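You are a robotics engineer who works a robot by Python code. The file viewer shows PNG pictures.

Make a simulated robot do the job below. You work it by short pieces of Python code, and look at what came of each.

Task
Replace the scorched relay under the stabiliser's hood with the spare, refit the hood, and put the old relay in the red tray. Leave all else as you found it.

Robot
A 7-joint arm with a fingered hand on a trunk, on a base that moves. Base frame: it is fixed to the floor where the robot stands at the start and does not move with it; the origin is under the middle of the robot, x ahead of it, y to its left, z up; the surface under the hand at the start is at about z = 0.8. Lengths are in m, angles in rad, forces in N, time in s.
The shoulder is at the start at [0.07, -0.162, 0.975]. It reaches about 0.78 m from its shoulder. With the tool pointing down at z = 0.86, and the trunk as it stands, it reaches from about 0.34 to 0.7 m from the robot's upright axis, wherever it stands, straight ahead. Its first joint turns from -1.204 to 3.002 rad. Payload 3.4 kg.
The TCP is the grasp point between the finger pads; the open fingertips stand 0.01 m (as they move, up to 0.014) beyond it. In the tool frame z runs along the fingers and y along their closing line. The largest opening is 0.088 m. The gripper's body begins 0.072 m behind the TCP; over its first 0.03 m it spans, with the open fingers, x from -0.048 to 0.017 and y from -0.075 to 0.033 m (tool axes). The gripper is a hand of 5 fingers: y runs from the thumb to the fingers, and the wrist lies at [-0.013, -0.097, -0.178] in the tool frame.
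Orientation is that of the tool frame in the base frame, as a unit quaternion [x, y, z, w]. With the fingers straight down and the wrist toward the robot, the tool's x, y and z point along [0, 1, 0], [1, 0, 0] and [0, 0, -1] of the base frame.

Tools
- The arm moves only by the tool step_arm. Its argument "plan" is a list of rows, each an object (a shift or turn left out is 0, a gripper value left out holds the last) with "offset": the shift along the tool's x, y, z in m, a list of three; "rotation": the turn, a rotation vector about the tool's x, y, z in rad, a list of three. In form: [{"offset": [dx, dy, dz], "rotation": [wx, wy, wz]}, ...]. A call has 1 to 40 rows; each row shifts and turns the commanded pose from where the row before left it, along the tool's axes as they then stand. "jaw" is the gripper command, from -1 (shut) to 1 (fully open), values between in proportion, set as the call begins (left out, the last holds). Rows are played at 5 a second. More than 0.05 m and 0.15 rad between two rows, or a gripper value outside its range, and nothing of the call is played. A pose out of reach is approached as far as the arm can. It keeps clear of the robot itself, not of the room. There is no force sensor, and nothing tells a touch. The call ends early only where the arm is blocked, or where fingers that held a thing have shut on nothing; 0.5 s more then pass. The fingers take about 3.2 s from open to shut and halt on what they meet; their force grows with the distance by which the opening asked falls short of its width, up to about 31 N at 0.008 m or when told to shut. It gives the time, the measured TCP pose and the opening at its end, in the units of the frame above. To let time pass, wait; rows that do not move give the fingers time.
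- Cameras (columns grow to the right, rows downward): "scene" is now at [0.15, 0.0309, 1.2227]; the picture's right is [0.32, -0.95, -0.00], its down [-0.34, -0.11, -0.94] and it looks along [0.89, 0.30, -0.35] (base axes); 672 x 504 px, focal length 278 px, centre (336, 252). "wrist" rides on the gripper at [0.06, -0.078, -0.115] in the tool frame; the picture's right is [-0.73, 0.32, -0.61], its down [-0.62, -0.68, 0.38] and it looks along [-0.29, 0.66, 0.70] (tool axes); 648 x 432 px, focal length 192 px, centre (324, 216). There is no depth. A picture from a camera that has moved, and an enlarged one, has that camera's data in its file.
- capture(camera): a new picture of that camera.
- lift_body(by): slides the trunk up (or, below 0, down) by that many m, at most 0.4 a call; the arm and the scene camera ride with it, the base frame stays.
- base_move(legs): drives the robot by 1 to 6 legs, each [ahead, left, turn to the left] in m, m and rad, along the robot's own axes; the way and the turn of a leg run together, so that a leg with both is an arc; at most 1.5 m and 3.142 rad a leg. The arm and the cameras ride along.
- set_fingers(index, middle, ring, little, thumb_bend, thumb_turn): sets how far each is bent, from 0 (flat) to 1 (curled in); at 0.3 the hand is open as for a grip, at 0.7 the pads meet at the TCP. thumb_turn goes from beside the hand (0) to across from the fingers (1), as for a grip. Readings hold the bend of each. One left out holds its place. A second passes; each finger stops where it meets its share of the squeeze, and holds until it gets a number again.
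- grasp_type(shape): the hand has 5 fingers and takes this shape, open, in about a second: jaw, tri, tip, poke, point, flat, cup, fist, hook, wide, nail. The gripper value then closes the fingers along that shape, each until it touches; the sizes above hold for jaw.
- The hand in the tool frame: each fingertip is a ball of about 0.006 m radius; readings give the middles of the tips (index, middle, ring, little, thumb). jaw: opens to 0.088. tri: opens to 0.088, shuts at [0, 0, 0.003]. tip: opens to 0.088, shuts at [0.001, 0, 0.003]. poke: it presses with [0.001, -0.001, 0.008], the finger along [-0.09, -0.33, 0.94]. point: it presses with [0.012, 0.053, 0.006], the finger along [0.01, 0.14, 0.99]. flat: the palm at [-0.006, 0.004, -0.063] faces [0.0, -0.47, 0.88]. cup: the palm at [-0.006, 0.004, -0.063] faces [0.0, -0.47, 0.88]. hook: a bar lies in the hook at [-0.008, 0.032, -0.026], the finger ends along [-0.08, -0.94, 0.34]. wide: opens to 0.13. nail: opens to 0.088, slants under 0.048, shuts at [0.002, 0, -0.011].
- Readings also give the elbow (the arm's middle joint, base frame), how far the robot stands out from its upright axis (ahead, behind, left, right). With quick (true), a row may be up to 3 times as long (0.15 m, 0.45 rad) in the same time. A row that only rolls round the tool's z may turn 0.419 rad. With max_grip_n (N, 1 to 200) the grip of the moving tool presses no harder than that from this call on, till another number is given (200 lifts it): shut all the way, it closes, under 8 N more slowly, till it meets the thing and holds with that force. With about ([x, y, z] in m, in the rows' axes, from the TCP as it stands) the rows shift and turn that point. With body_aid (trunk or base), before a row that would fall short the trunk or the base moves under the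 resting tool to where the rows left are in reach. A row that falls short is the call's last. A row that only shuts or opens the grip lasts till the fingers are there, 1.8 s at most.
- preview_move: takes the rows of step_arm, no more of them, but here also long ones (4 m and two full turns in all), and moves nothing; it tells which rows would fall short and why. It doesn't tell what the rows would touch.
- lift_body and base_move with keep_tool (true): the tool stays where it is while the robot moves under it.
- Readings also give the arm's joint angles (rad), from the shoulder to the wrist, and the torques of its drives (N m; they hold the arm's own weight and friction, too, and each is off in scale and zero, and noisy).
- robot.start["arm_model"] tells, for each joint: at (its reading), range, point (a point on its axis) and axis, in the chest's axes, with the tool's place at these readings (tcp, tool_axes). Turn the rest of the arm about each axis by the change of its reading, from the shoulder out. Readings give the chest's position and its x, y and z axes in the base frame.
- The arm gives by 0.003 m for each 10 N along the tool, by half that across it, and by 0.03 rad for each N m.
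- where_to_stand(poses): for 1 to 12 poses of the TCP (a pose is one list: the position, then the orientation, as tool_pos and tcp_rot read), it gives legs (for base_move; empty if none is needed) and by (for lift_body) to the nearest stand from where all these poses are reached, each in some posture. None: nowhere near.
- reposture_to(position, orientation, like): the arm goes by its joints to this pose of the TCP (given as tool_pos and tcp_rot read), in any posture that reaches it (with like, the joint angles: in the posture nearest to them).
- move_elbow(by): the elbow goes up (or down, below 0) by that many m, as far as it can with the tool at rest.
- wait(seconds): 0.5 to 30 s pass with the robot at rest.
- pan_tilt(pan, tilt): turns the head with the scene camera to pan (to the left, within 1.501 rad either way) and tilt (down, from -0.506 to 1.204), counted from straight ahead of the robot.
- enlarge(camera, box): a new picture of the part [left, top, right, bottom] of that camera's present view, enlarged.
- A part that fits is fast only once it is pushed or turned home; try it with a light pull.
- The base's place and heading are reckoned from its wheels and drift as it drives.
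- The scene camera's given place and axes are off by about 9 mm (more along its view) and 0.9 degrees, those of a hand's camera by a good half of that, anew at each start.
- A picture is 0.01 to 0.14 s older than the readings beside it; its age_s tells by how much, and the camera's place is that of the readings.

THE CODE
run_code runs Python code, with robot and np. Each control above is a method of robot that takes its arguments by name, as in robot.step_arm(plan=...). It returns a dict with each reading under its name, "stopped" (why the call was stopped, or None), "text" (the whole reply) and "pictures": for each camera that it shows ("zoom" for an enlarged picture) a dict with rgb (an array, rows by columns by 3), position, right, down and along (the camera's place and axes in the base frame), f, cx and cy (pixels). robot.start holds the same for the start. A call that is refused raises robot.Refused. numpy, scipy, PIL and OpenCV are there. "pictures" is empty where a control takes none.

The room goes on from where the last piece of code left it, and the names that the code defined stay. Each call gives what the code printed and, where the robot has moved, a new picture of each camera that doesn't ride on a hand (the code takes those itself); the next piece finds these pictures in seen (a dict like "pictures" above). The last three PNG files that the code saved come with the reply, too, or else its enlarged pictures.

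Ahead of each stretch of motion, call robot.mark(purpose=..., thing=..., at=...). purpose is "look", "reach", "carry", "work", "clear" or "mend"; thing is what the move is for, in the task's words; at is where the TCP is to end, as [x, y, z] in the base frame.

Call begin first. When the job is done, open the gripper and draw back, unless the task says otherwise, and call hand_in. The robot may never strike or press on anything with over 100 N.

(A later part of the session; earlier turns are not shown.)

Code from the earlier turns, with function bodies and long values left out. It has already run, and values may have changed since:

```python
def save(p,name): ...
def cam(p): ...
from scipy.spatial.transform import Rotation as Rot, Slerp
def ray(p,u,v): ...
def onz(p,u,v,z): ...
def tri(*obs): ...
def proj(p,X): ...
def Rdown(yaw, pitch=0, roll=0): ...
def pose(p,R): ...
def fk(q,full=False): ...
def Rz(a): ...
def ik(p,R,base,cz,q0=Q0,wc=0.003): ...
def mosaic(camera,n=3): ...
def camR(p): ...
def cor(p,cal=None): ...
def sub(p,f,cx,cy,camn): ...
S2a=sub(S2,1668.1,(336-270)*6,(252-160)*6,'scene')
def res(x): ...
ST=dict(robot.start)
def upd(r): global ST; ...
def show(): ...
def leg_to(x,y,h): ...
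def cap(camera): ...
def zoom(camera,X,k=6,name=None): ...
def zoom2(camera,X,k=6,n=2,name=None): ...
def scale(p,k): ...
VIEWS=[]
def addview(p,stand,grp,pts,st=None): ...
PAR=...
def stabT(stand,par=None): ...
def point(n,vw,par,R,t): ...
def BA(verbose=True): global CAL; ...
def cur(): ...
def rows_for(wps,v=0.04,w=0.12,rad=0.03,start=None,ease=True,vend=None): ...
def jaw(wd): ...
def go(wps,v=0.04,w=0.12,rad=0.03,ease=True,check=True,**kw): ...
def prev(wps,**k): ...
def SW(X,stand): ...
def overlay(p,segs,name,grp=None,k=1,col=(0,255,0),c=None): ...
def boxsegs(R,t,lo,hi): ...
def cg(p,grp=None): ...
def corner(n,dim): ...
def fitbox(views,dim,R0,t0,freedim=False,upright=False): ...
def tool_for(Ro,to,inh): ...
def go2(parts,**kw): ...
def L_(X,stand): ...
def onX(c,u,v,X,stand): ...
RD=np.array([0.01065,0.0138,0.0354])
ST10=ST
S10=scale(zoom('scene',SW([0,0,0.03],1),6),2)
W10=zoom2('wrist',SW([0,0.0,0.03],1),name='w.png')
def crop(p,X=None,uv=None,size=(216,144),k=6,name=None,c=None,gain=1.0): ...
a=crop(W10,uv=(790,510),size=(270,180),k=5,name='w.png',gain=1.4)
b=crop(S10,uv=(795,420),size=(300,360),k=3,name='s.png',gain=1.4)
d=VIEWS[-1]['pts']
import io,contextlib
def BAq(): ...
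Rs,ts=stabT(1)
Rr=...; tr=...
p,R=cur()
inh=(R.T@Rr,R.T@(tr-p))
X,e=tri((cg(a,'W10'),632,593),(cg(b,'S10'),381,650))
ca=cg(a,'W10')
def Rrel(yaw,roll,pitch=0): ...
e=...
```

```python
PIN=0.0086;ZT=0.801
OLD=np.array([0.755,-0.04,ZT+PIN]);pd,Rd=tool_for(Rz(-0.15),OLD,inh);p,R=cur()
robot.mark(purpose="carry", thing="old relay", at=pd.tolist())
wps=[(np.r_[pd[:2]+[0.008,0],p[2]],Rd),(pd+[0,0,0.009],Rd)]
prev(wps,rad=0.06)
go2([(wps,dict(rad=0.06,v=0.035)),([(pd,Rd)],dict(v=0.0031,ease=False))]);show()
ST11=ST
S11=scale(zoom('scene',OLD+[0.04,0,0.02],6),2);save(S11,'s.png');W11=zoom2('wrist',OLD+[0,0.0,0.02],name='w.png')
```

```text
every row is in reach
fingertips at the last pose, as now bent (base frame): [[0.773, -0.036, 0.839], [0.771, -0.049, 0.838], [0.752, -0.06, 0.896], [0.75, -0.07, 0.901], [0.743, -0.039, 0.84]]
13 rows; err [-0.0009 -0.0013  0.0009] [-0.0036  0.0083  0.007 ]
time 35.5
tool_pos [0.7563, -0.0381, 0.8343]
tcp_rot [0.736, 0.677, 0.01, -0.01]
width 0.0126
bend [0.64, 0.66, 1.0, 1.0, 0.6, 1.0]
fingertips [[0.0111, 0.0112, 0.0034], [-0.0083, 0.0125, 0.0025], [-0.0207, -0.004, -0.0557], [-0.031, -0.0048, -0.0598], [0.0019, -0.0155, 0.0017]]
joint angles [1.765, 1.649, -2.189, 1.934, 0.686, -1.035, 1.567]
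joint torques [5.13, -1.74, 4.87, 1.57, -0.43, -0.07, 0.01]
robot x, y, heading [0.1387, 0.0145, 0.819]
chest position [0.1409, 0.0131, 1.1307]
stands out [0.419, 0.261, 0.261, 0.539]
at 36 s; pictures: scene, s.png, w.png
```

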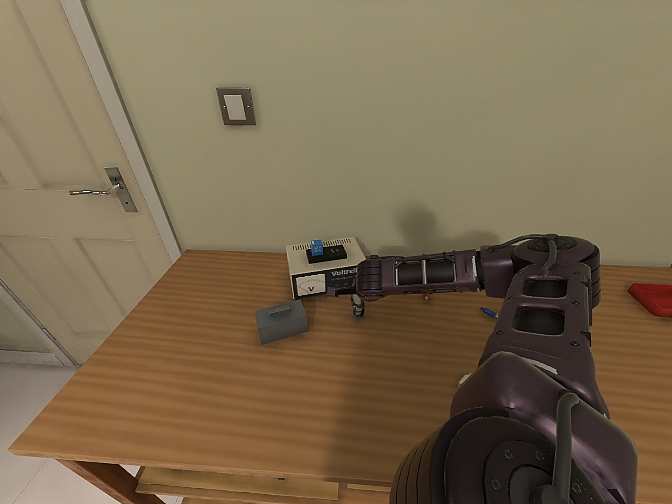

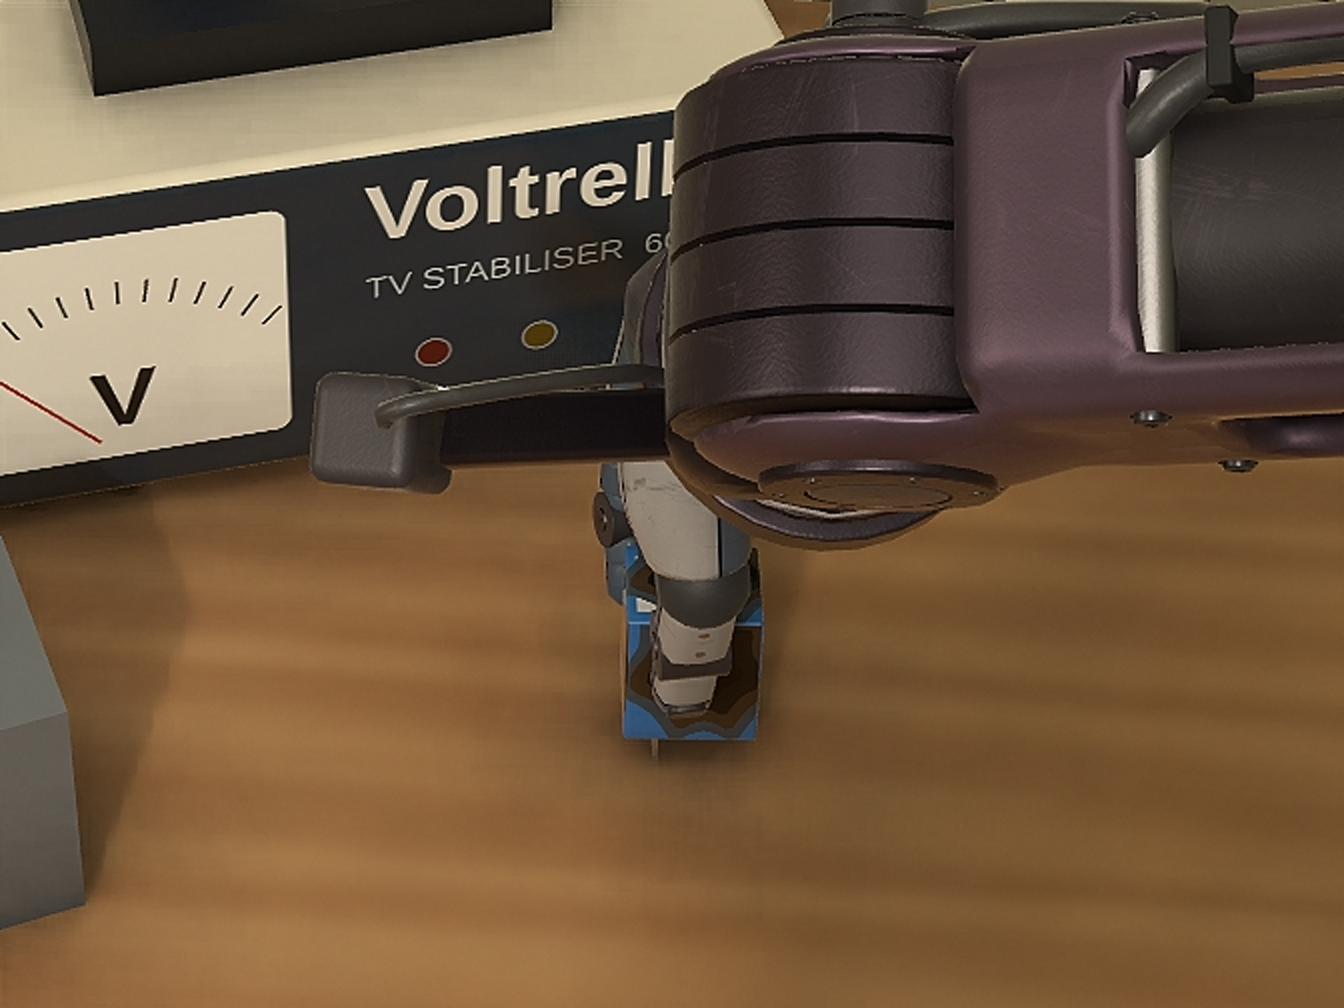

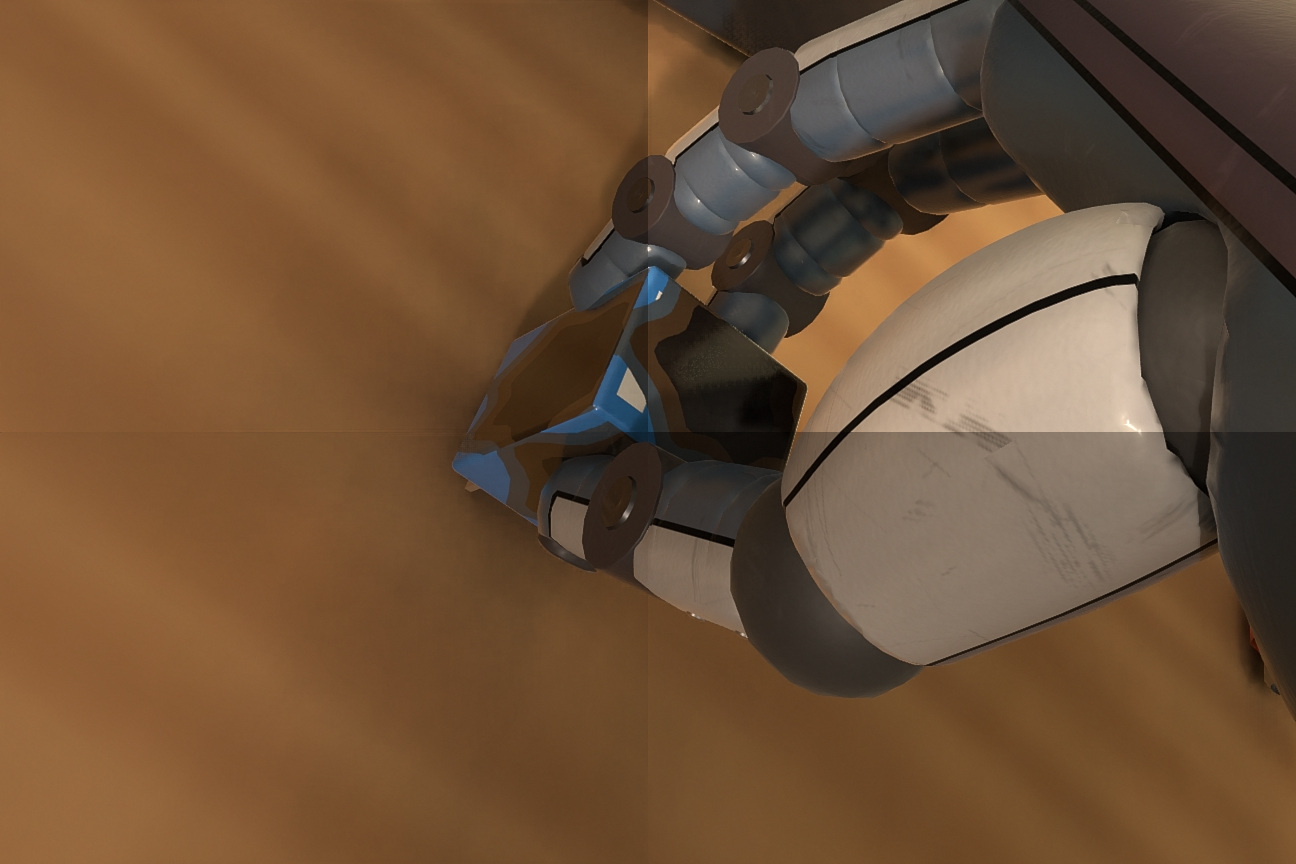

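```python
Rr,tr,_=fitbox([(cg(S11),dict(FBL=(623,740),FBR=(756,741),FTL=(626,624),FTR=(764,626),BTL=(625,546))),(cg(W11),dict(FBL=(450,466),FTL=(593,406),BTL=(653,263),BTR=(809,385),BBL=(513,340)))],RD,Rz(-0.15),OLD)
print(tr,Rot.from_matrix(Rz(0.15)@Rr).as_rotvec(),[ (Rr@np.array(x)+tr)[2] for x in [(-0.0085,0.007,-PIN),(0.0085,0.007,-PIN),(0,-0.007,-PIN)]])
print(proj(cg(S11),point('ledR',None,PAR,*stabT(1))),(433.5,352))
c=cg(S2a)
for uv in [(293,286),(471,236)]: print(onz(c,*uv,0.808))
for uv in [(349,266),(349,248),(357,247),(356,181)]: print(onz(c,*uv,0.808),onz(c,*uv,0.82),onz(c,*uv,0.855))
for base in [(0.11,-0.15,-0.4),(0.10,-0.2,-0.4),(0.10,-0.2,-0.2),(0.10,-0.2,-0.6),(0.09,-0.15,-0.2)]:
  for yaw in (-0.1,-0.7,-1.2,-1.7,-2.3,-3.0):
      q,e,mg,el=ik([0.39,-0.85,0.85],Rdown(yaw),base,1.13,np.array([1.6,1.2,-1.7,1.2,1.3,-0.8,0.5]))
      print(base,yaw,q.round(2),round(e,4),round(mg,2),el.round(2))
```

```text
fit res [ 0.9 -3.8 -0.6 -3.4  2.1 -3.7 -0.4 -4.4  0.3 -2.3  0.2 -0.6 -0.8  0.2 -0.8  2.5 -2.3  1.3 -0.4  0.9]
[ 0.7567 -0.0387  0.8086] [-0.0069 -0.0211  0.0724] [np.float64(0.7997763457956657), np.float64(0.8001308649395921), np.float64(0.8000609048318552)]
[433.5699 351.909 ] (433.5, 352)
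[ 0.4231 -0.7998  0.808 ]
[ 0.3582 -0.8912  0.808 ]
[ 0.4055 -0.8322  0.808 ] [ 0.3953 -0.8089  0.82  ] [ 0.3658 -0.7411  0.855 ]
[ 0.4142 -0.8528  0.808 ] [ 0.4038 -0.8288  0.82  ] [ 0.3735 -0.7591  0.855 ]
[ 0.4107 -0.8555  0.808 ] [ 0.4004 -0.8315  0.82  ] [ 0.3704 -0.7615  0.855 ]
[ 0.4463 -0.9389  0.808 ] [ 0.4349 -0.9123  0.82  ] [ 0.4016 -0.8346  0.855 ]
(0.11, -0.15, -0.4) -0.1 [ 1.14  1.01 -1.05  0.46  1.9  -1.07 -1.07] 0.0 0.34 [ 0.17 -0.62  1.07]
(0.11, -0.15, -0.4) -0.7 [ 1.17  1.23 -1.38  1.05  1.45 -0.71  0.16] 0.0 0.71 [ 0.11 -0.63  1.09]
(0.11, -0.15, -0.4) -1.2 [ 1.28  1.2  -1.52  1.17  1.01 -0.91  1.02] 0.0 0.51 [ 0.13 -0.63  1.09]
(0.11, -0.15, -0.4) -1.7 [ 1.46  1.06 -1.8   1.06  1.   -1.16  1.55] 0.0 0.26 [ 0.17 -0.63  1.1 ]
(0.11, -0.15, -0.4) -2.3 [ 1.48  0.74 -2.03  0.52  1.34 -1.36  1.81] 0.0 0.05 [ 0.26 -0.59  1.1 ]
(0.11, -0.15, -0.4) -3.0 [ 1.55  0.64 -2.57  0.41  2.   -1.41  2.28] 0.0222 0.0 [ 0.28 -0.58  1.1 ]
(0.1, -0.2, -0.4) -0.1 [ 1.05  1.22 -1.17  1.02  1.88 -0.86 -0.71] 0.0 0.55 [ 0.1  -0.68  1.08]
(0.1, -0.2, -0.4) -0.7 [ 1.19  1.31 -1.44  1.35  1.22 -0.72  0.51] 0.0 0.69 [ 0.08 -0.68  1.09]
(0.1, -0.2, -0.4) -1.2 [ 1.31  1.24 -1.59  1.42  0.89 -1.01  1.25] 0.0 0.41 [ 0.1  -0.68  1.1 ]
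(0.1, -0.2, -0.4) -1.7 [ 1.57  1.08 -1.95  1.32  0.98 -1.25  1.76] 0.0 0.17 [ 0.15 -0.68  1.12]
(0.1, -0.2, -0.4) -2.3 [ 1.67  0.8  -2.29  0.95  1.43 -1.39  2.11] 0.0 0.03 [ 0.23 -0.65  1.13]
(0.1, -0.2, -0.4) -3.0 [ 1.66  0.67 -2.57  0.69  1.96 -1.41  2.47] 0.0129 0.0 [ 0.27 -0.64  1.13]
(0.1, -0.2, -0.2) -0.1 [ 0.93  1.52 -1.31  1.09  2.22 -0.73 -0.85] 0.0 0.64 [ 0.11 -0.68  1.11]
(0.1, -0.2, -0.2) -0.7 [ 1.07  1.59 -1.46  1.42  1.32 -0.59  0.53] 0.0 0.82 [ 0.09 -0.68  1.12]
(0.1, -0.2, -0.2) -1.2 [ 1.11  1.54 -1.46  1.5   0.92 -0.93  1.29] 0.0 0.48 [ 0.11 -0.68  1.12]
(0.1, -0.2, -0.2) -1.7 [ 1.4   1.4  -1.74  1.42  0.91 -1.27  1.74] 0.0 0.14 [ 0.15 -0.68  1.11]
(0.1, -0.2, -0.2) -2.3 [ 1.74  1.14 -2.3   1.11  1.32 -1.41  2.16] 0.0 0.0 [ 0.23 -0.67  1.14]
(0.1, -0.2, -0.2) -3.0 [ 1.7   0.95 -2.57  0.75  1.9  -1.41  2.47] 0.0124 0.0 [ 0.28 -0.65  1.13]
(0.1, -0.2, -0.6) -0.1 [ 1.21  0.9  -1.25  0.87  1.8  -0.93 -0.72] 0.0 0.49 [ 0.11 -0.67  1.06]
(0.1, -0.2, -0.6) -0.7 [ 1.28  1.   -1.47  1.22  1.2  -0.78  0.46] 0.0 0.63 [ 0.08 -0.68  1.08]
(0.1, -0.2, -0.6) -1.2 [ 1.4   0.93 -1.67  1.29  0.92 -1.01  1.22] 0.0 0.4 [ 0.1  -0.68  1.09]
(0.1, -0.2, -0.6) -1.7 [ 1.57  0.75 -1.99  1.15  1.06 -1.21  1.72] 0.0 0.21 [ 0.16 -0.67  1.12]
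(0.1, -0.2, -0.6) -2.3 [ 1.56  0.45 -2.21  0.65  1.47 -1.4   1.98] 0.0 0.01 [ 0.24 -0.63  1.11]
(0.1, -0.2, -0.6) -3.0 [ 1.61  0.39 -2.57  0.56  2.02 -1.41  2.44] 0.0197 0.0 [ 0.25 -0.62  1.12]
(0.09, -0.15, -0.2) -0.1 [ 0.92  1.23 -0.89  0.49  1.99 -1.06 -1.1 ] 0.0 0.35 [ 0.18 -0.62  1.07]
(0.09, -0.15, -0.2) -0.7 [ 1.06  1.46 -1.39  1.07  1.6  -0.61  0.13] 0.0 0.8 [ 0.12 -0.63  1.11]
(0.09, -0.15, -0.2) -1.2 [ 1.15  1.43 -1.46  1.19  1.06 -0.85  1.04] 0.0 0.57 [ 0.13 -0.63  1.1 ]
(0.09, -0.15, -0.2) -1.7 [ 1.37  1.3  -1.7   1.1   0.99 -1.15  1.54] 0.0 0.26 [ 0.17 -0.63  1.11]
(0.09, -0.15, -0.2) -2.3 [ 1.49  1.   -2.03  0.63  1.33 -1.36  1.85] 0.0 0.06 [ 0.26 -0.6   1.1 ]
(0.09, -0.15, -0.2) -3.0 [ 1.54  0.86 -2.57  0.4   2.   -1.41  2.26] 0.0198 0.0 [ 0.29 -0.58  1.1 ]
at 36 s; pictures: none, as the robot has not moved
```

```python
p,R=cur()
robot.mark(purpose="clear", thing="old relay", at=[p[0],p[1],0.98])
upd(robot.step_arm(plan=[{}],jaw=jaw(0.046)));print(ST['width'],ST['fingertips'])
go([(np.r_[p[:2],0.98],Rdown(-0.1))]);show()
S12=scale(zoom('scene',OLD+[0.04,0,0.02],6),2);save(S12,'s.png');W12=mosaic('wrist');save(W12,'w.png')
```

```text
0.0458 [[0.0067, 0.0289, 0.0035], [-0.0084, 0.0289, 0.0033], [-0.0218, -0.0056, -0.0493], [-0.0305, -0.0074, -0.0511], [0.0003, -0.0295, 0.0017]]
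6 rows; err [-0.0008 -0.0003 -0.0024] [ 0.004  -0.0045 -0.0019]
time 38.8
tool_pos [0.7555, -0.0384, 0.9776]
tcp_rot [0.742, 0.67, 0.003, 0.0]
width 0.0458
bend [0.49, 0.49, 0.95, 0.96, 0.5, 1.0]
fingertips [[0.0067, 0.0289, 0.0035], [-0.0084, 0.0289, 0.0033], [-0.0212, -0.0056, -0.0469], [-0.0305, -0.0065, -0.0512], [0.0003, -0.0295, 0.0017]]
joint angles [1.541, 1.703, -1.454, 2.023, 0.993, -1.436, 1.264]
joint torques [4.63, -0.03, 4.73, 1.22, -0.48, 0.15, 0.05]
robot x, y, heading [0.1387, 0.0145, 0.819]
chest position [0.1408, 0.0131, 1.1307]
stands out [0.424, 0.261, 0.261, 0.544]
at 39 s; pictures: scene, s.png, w.png
```

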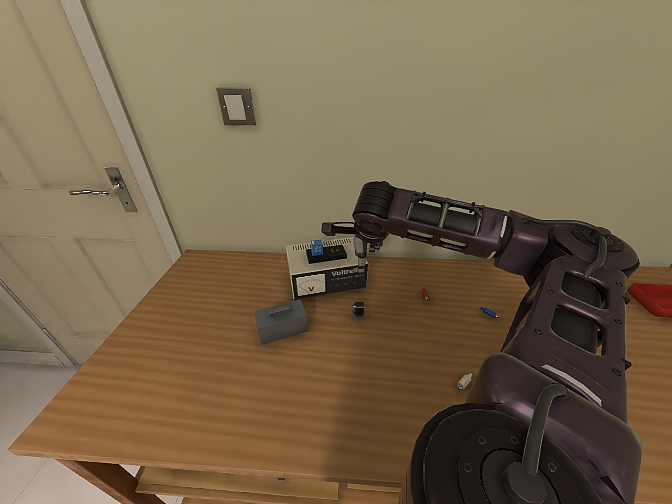

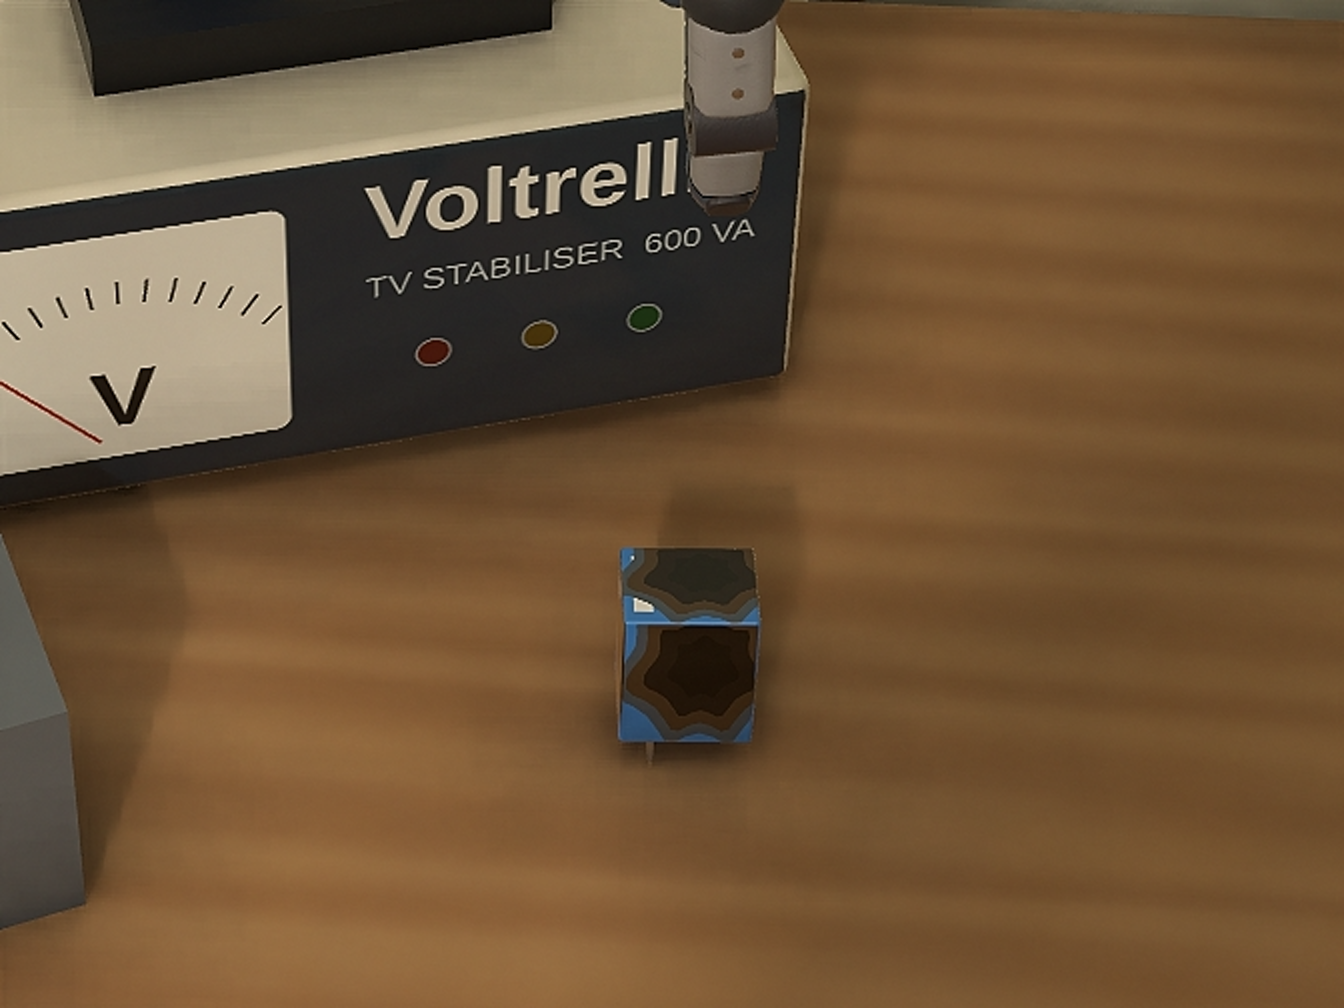

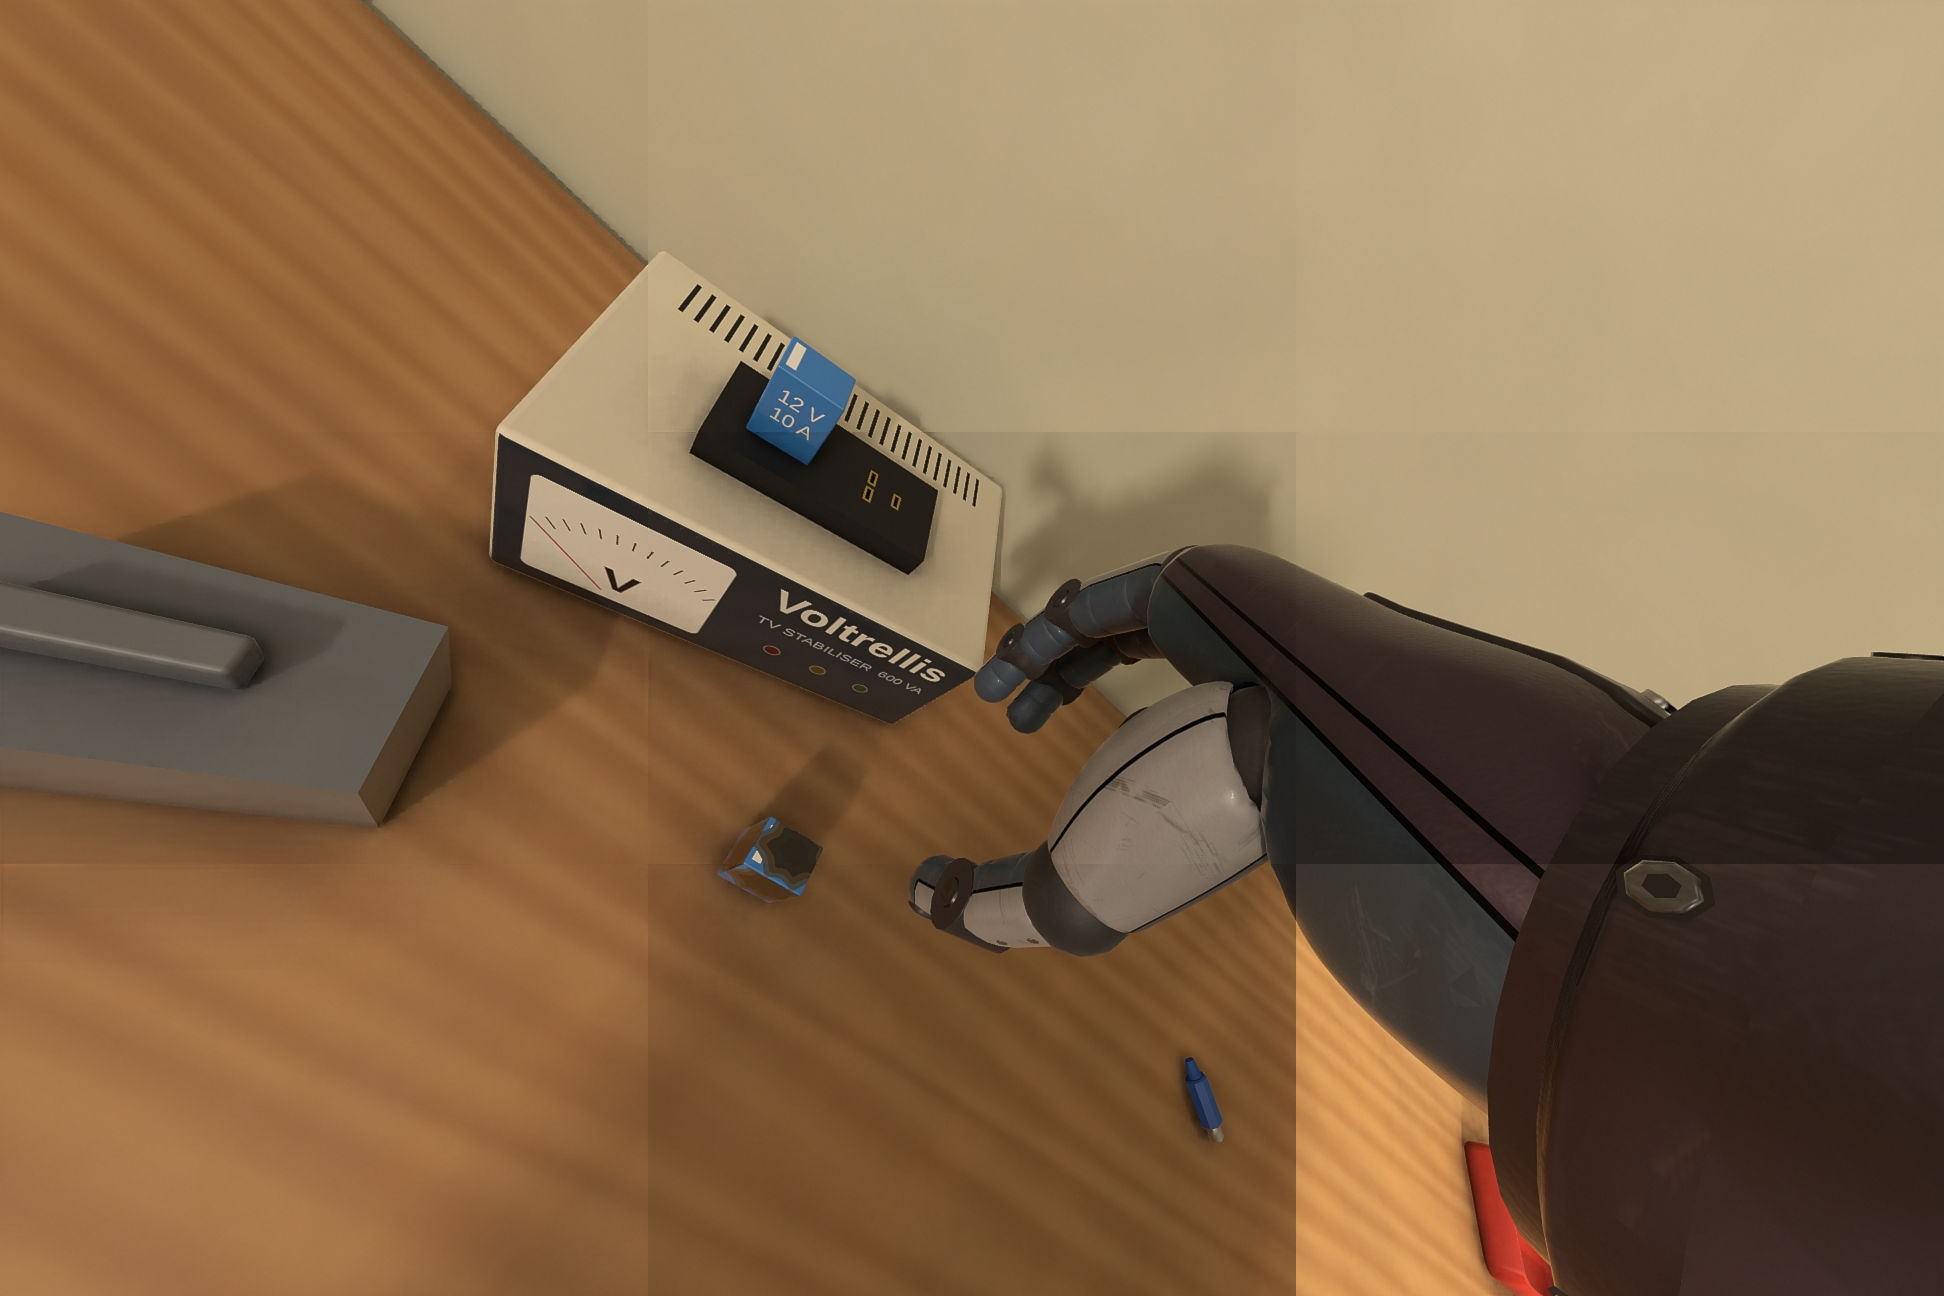

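```python
ST12=ST
Ro,to,_=fitbox([(cg(S12),dict(FBL=(618,742),FBR=(752,742),FTL=(623,623),FTR=(760,623),BTL=(620,547),BTR=(755,547))),(cg(W12),dict(FBL=(717,873),FTL=(745,860),BTL=(771,816),BTR=(823,848),FTR=(802,895)))],RD,Rz(-0.1),OLD,upright=True)
Rs,ts=stabT(1);OLDL=(Rs.T@Ro,L_(to,1));print(to,Rot.from_matrix(Ro).as_rotvec(),OLDL[1])
robot.mark(purpose="reach", thing="spare relay", at=[0.39,-0.85,0.84])
L=leg_to(0.07,-0.19,-0.22);print(L)
upd(robot.base_move(legs=[L]));show()
ST13=ST
S13=scale(zoom('scene',[0.39,-0.85,0.83],6),2);save(S13,'s.png');W13=mosaic('wrist');save(W13,'w.png')
```

```text
fit res [ 1.7 -1.3 -0.7 -0.   2.  -1.   0.6  0.3  1.5 -0.2 -1.3  1.  -1.4 -0.3 -3.1  2.1 -1.1 -0.8 -0.2 -0.6 -3.1 -0.4]
[ 0.7552 -0.0376  0.8086] [ 0.      0.     -0.0701] [-0.1512 -0.0485 -0.0867]
[-0.13182808156755088, -0.18325958925432956, -1.039]
time 42.1
tool_pos [0.3518, -0.7479, 0.9776]
tcp_rot [0.974, 0.225, 0.003, 0.002]
width 0.0458
bend [0.49, 0.49, 0.95, 0.96, 0.5, 1.0]
fingertips [[0.0067, 0.0289, 0.0035], [-0.0084, 0.0289, 0.0033], [-0.0212, -0.0056, -0.0469], [-0.0305, -0.0065, -0.0512], [0.0003, -0.0295, 0.0017]]
joint angles [1.543, 1.703, -1.457, 2.023, 0.993, -1.436, 1.264]
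joint torques [4.05, 0.96, 5.12, 0.85, -0.41, 0.1, 0.01]
robot x, y, heading [0.0711, -0.1966, -0.191]
chest position [0.071, -0.1967, 1.1312]
stands out [0.424, 0.261, 0.261, 0.544]
at 42 s; pictures: scene, s.png, w.png
```

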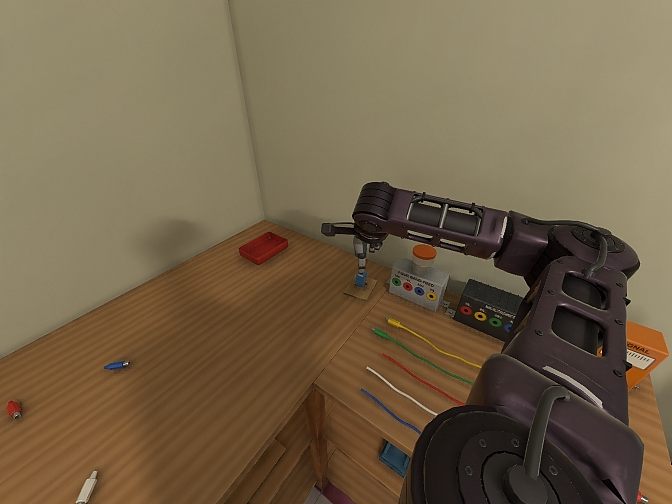

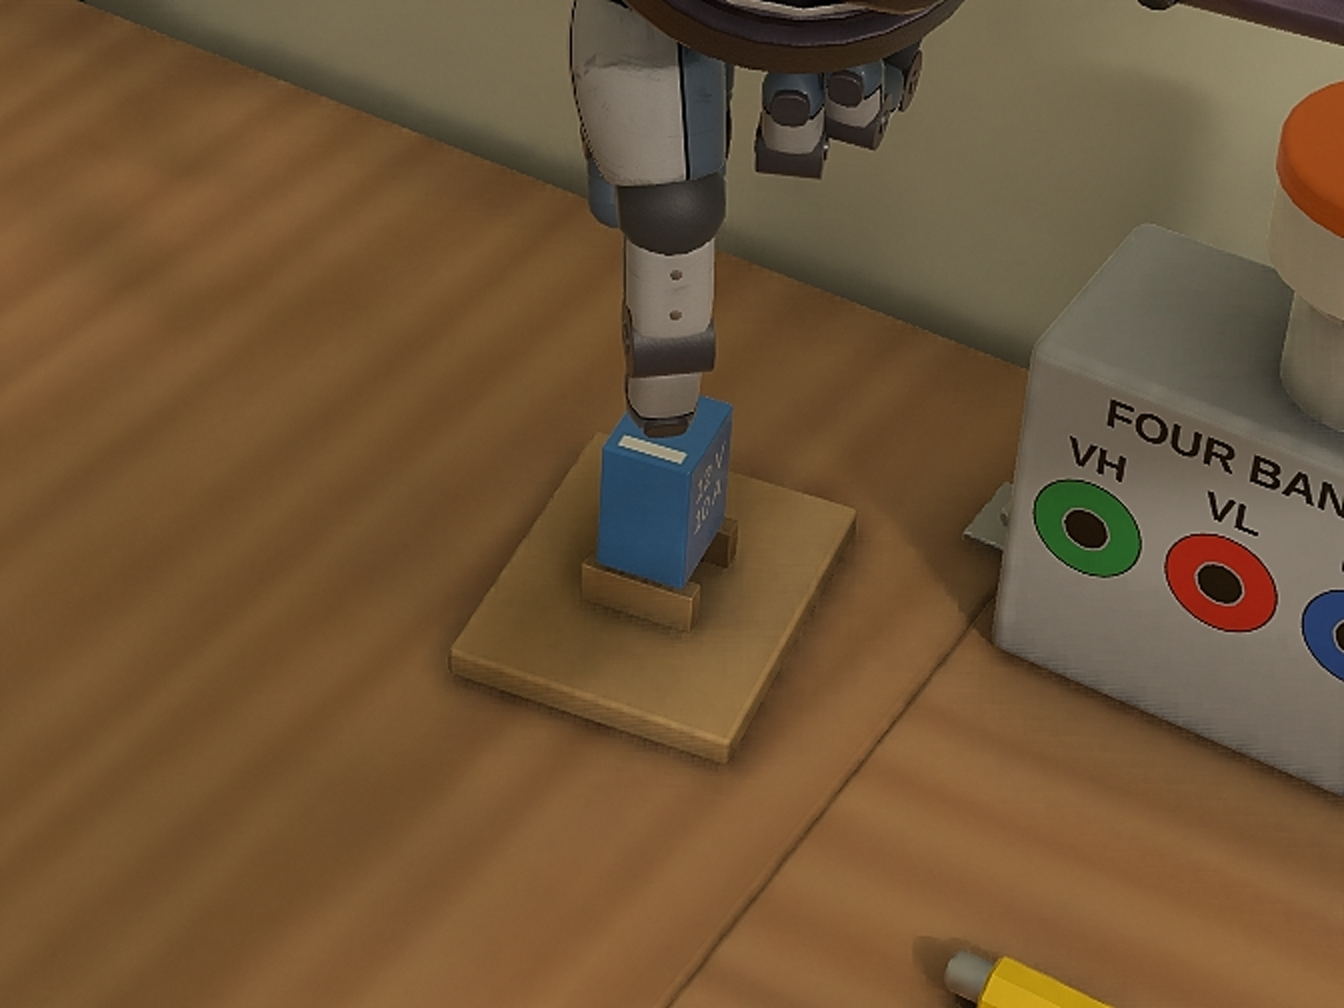

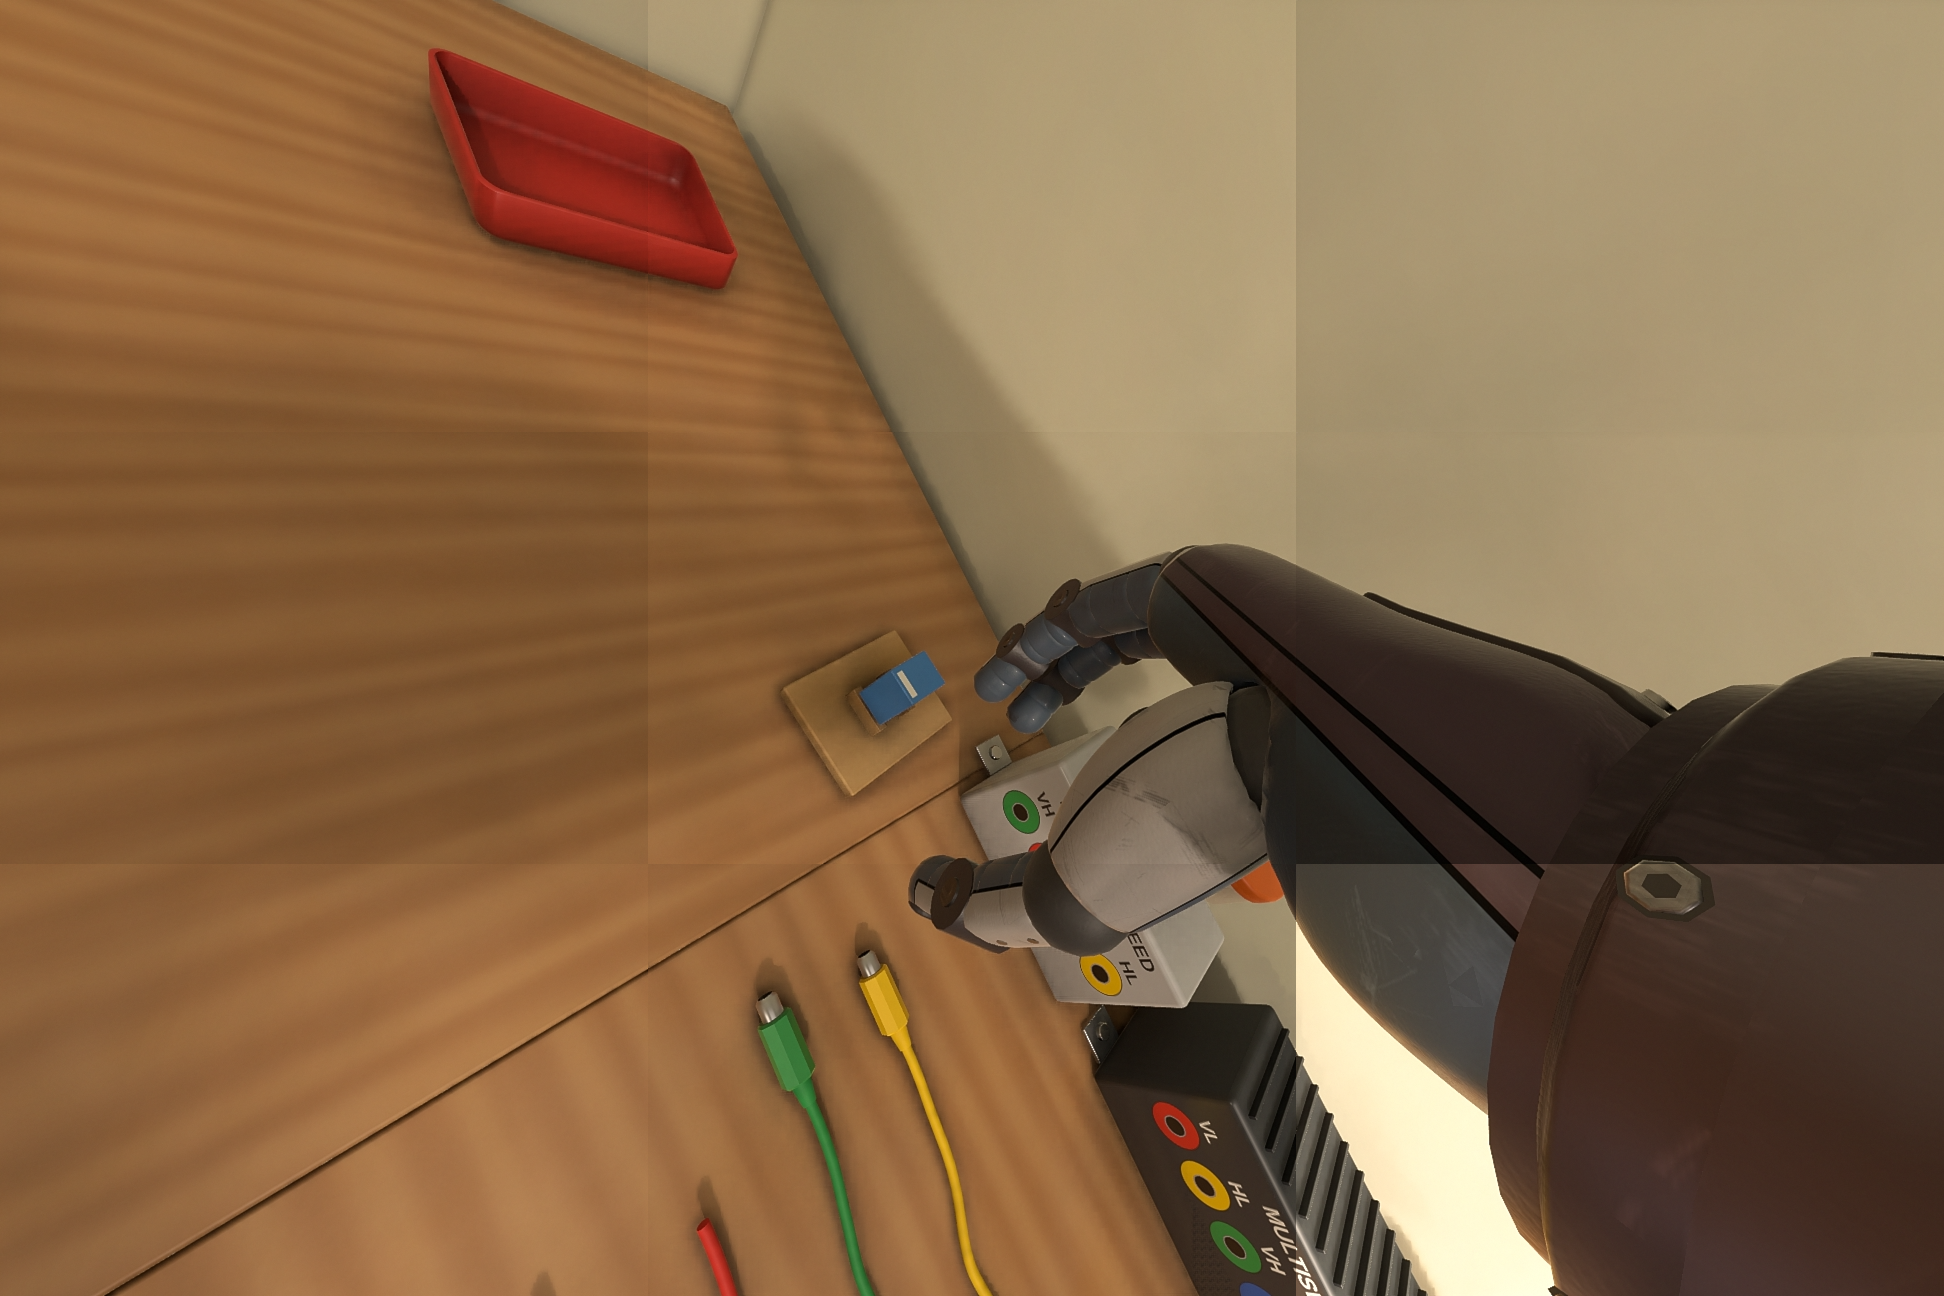

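```python
W13z=scale(zoom('wrist',[0.39,-0.85,0.83],6),2);save(W13z,'w.png')
S13b=zoom2('scene',[0.33,-0.88,0.86],name='s.png');S13m=mosaic('scene');S13t=scale(zoom('scene',[0.765,-0.868,0.81],6),2);save(S13t,'t.png')
```

```text
at 42 s; pictures: w.png, s.png, t.png
```

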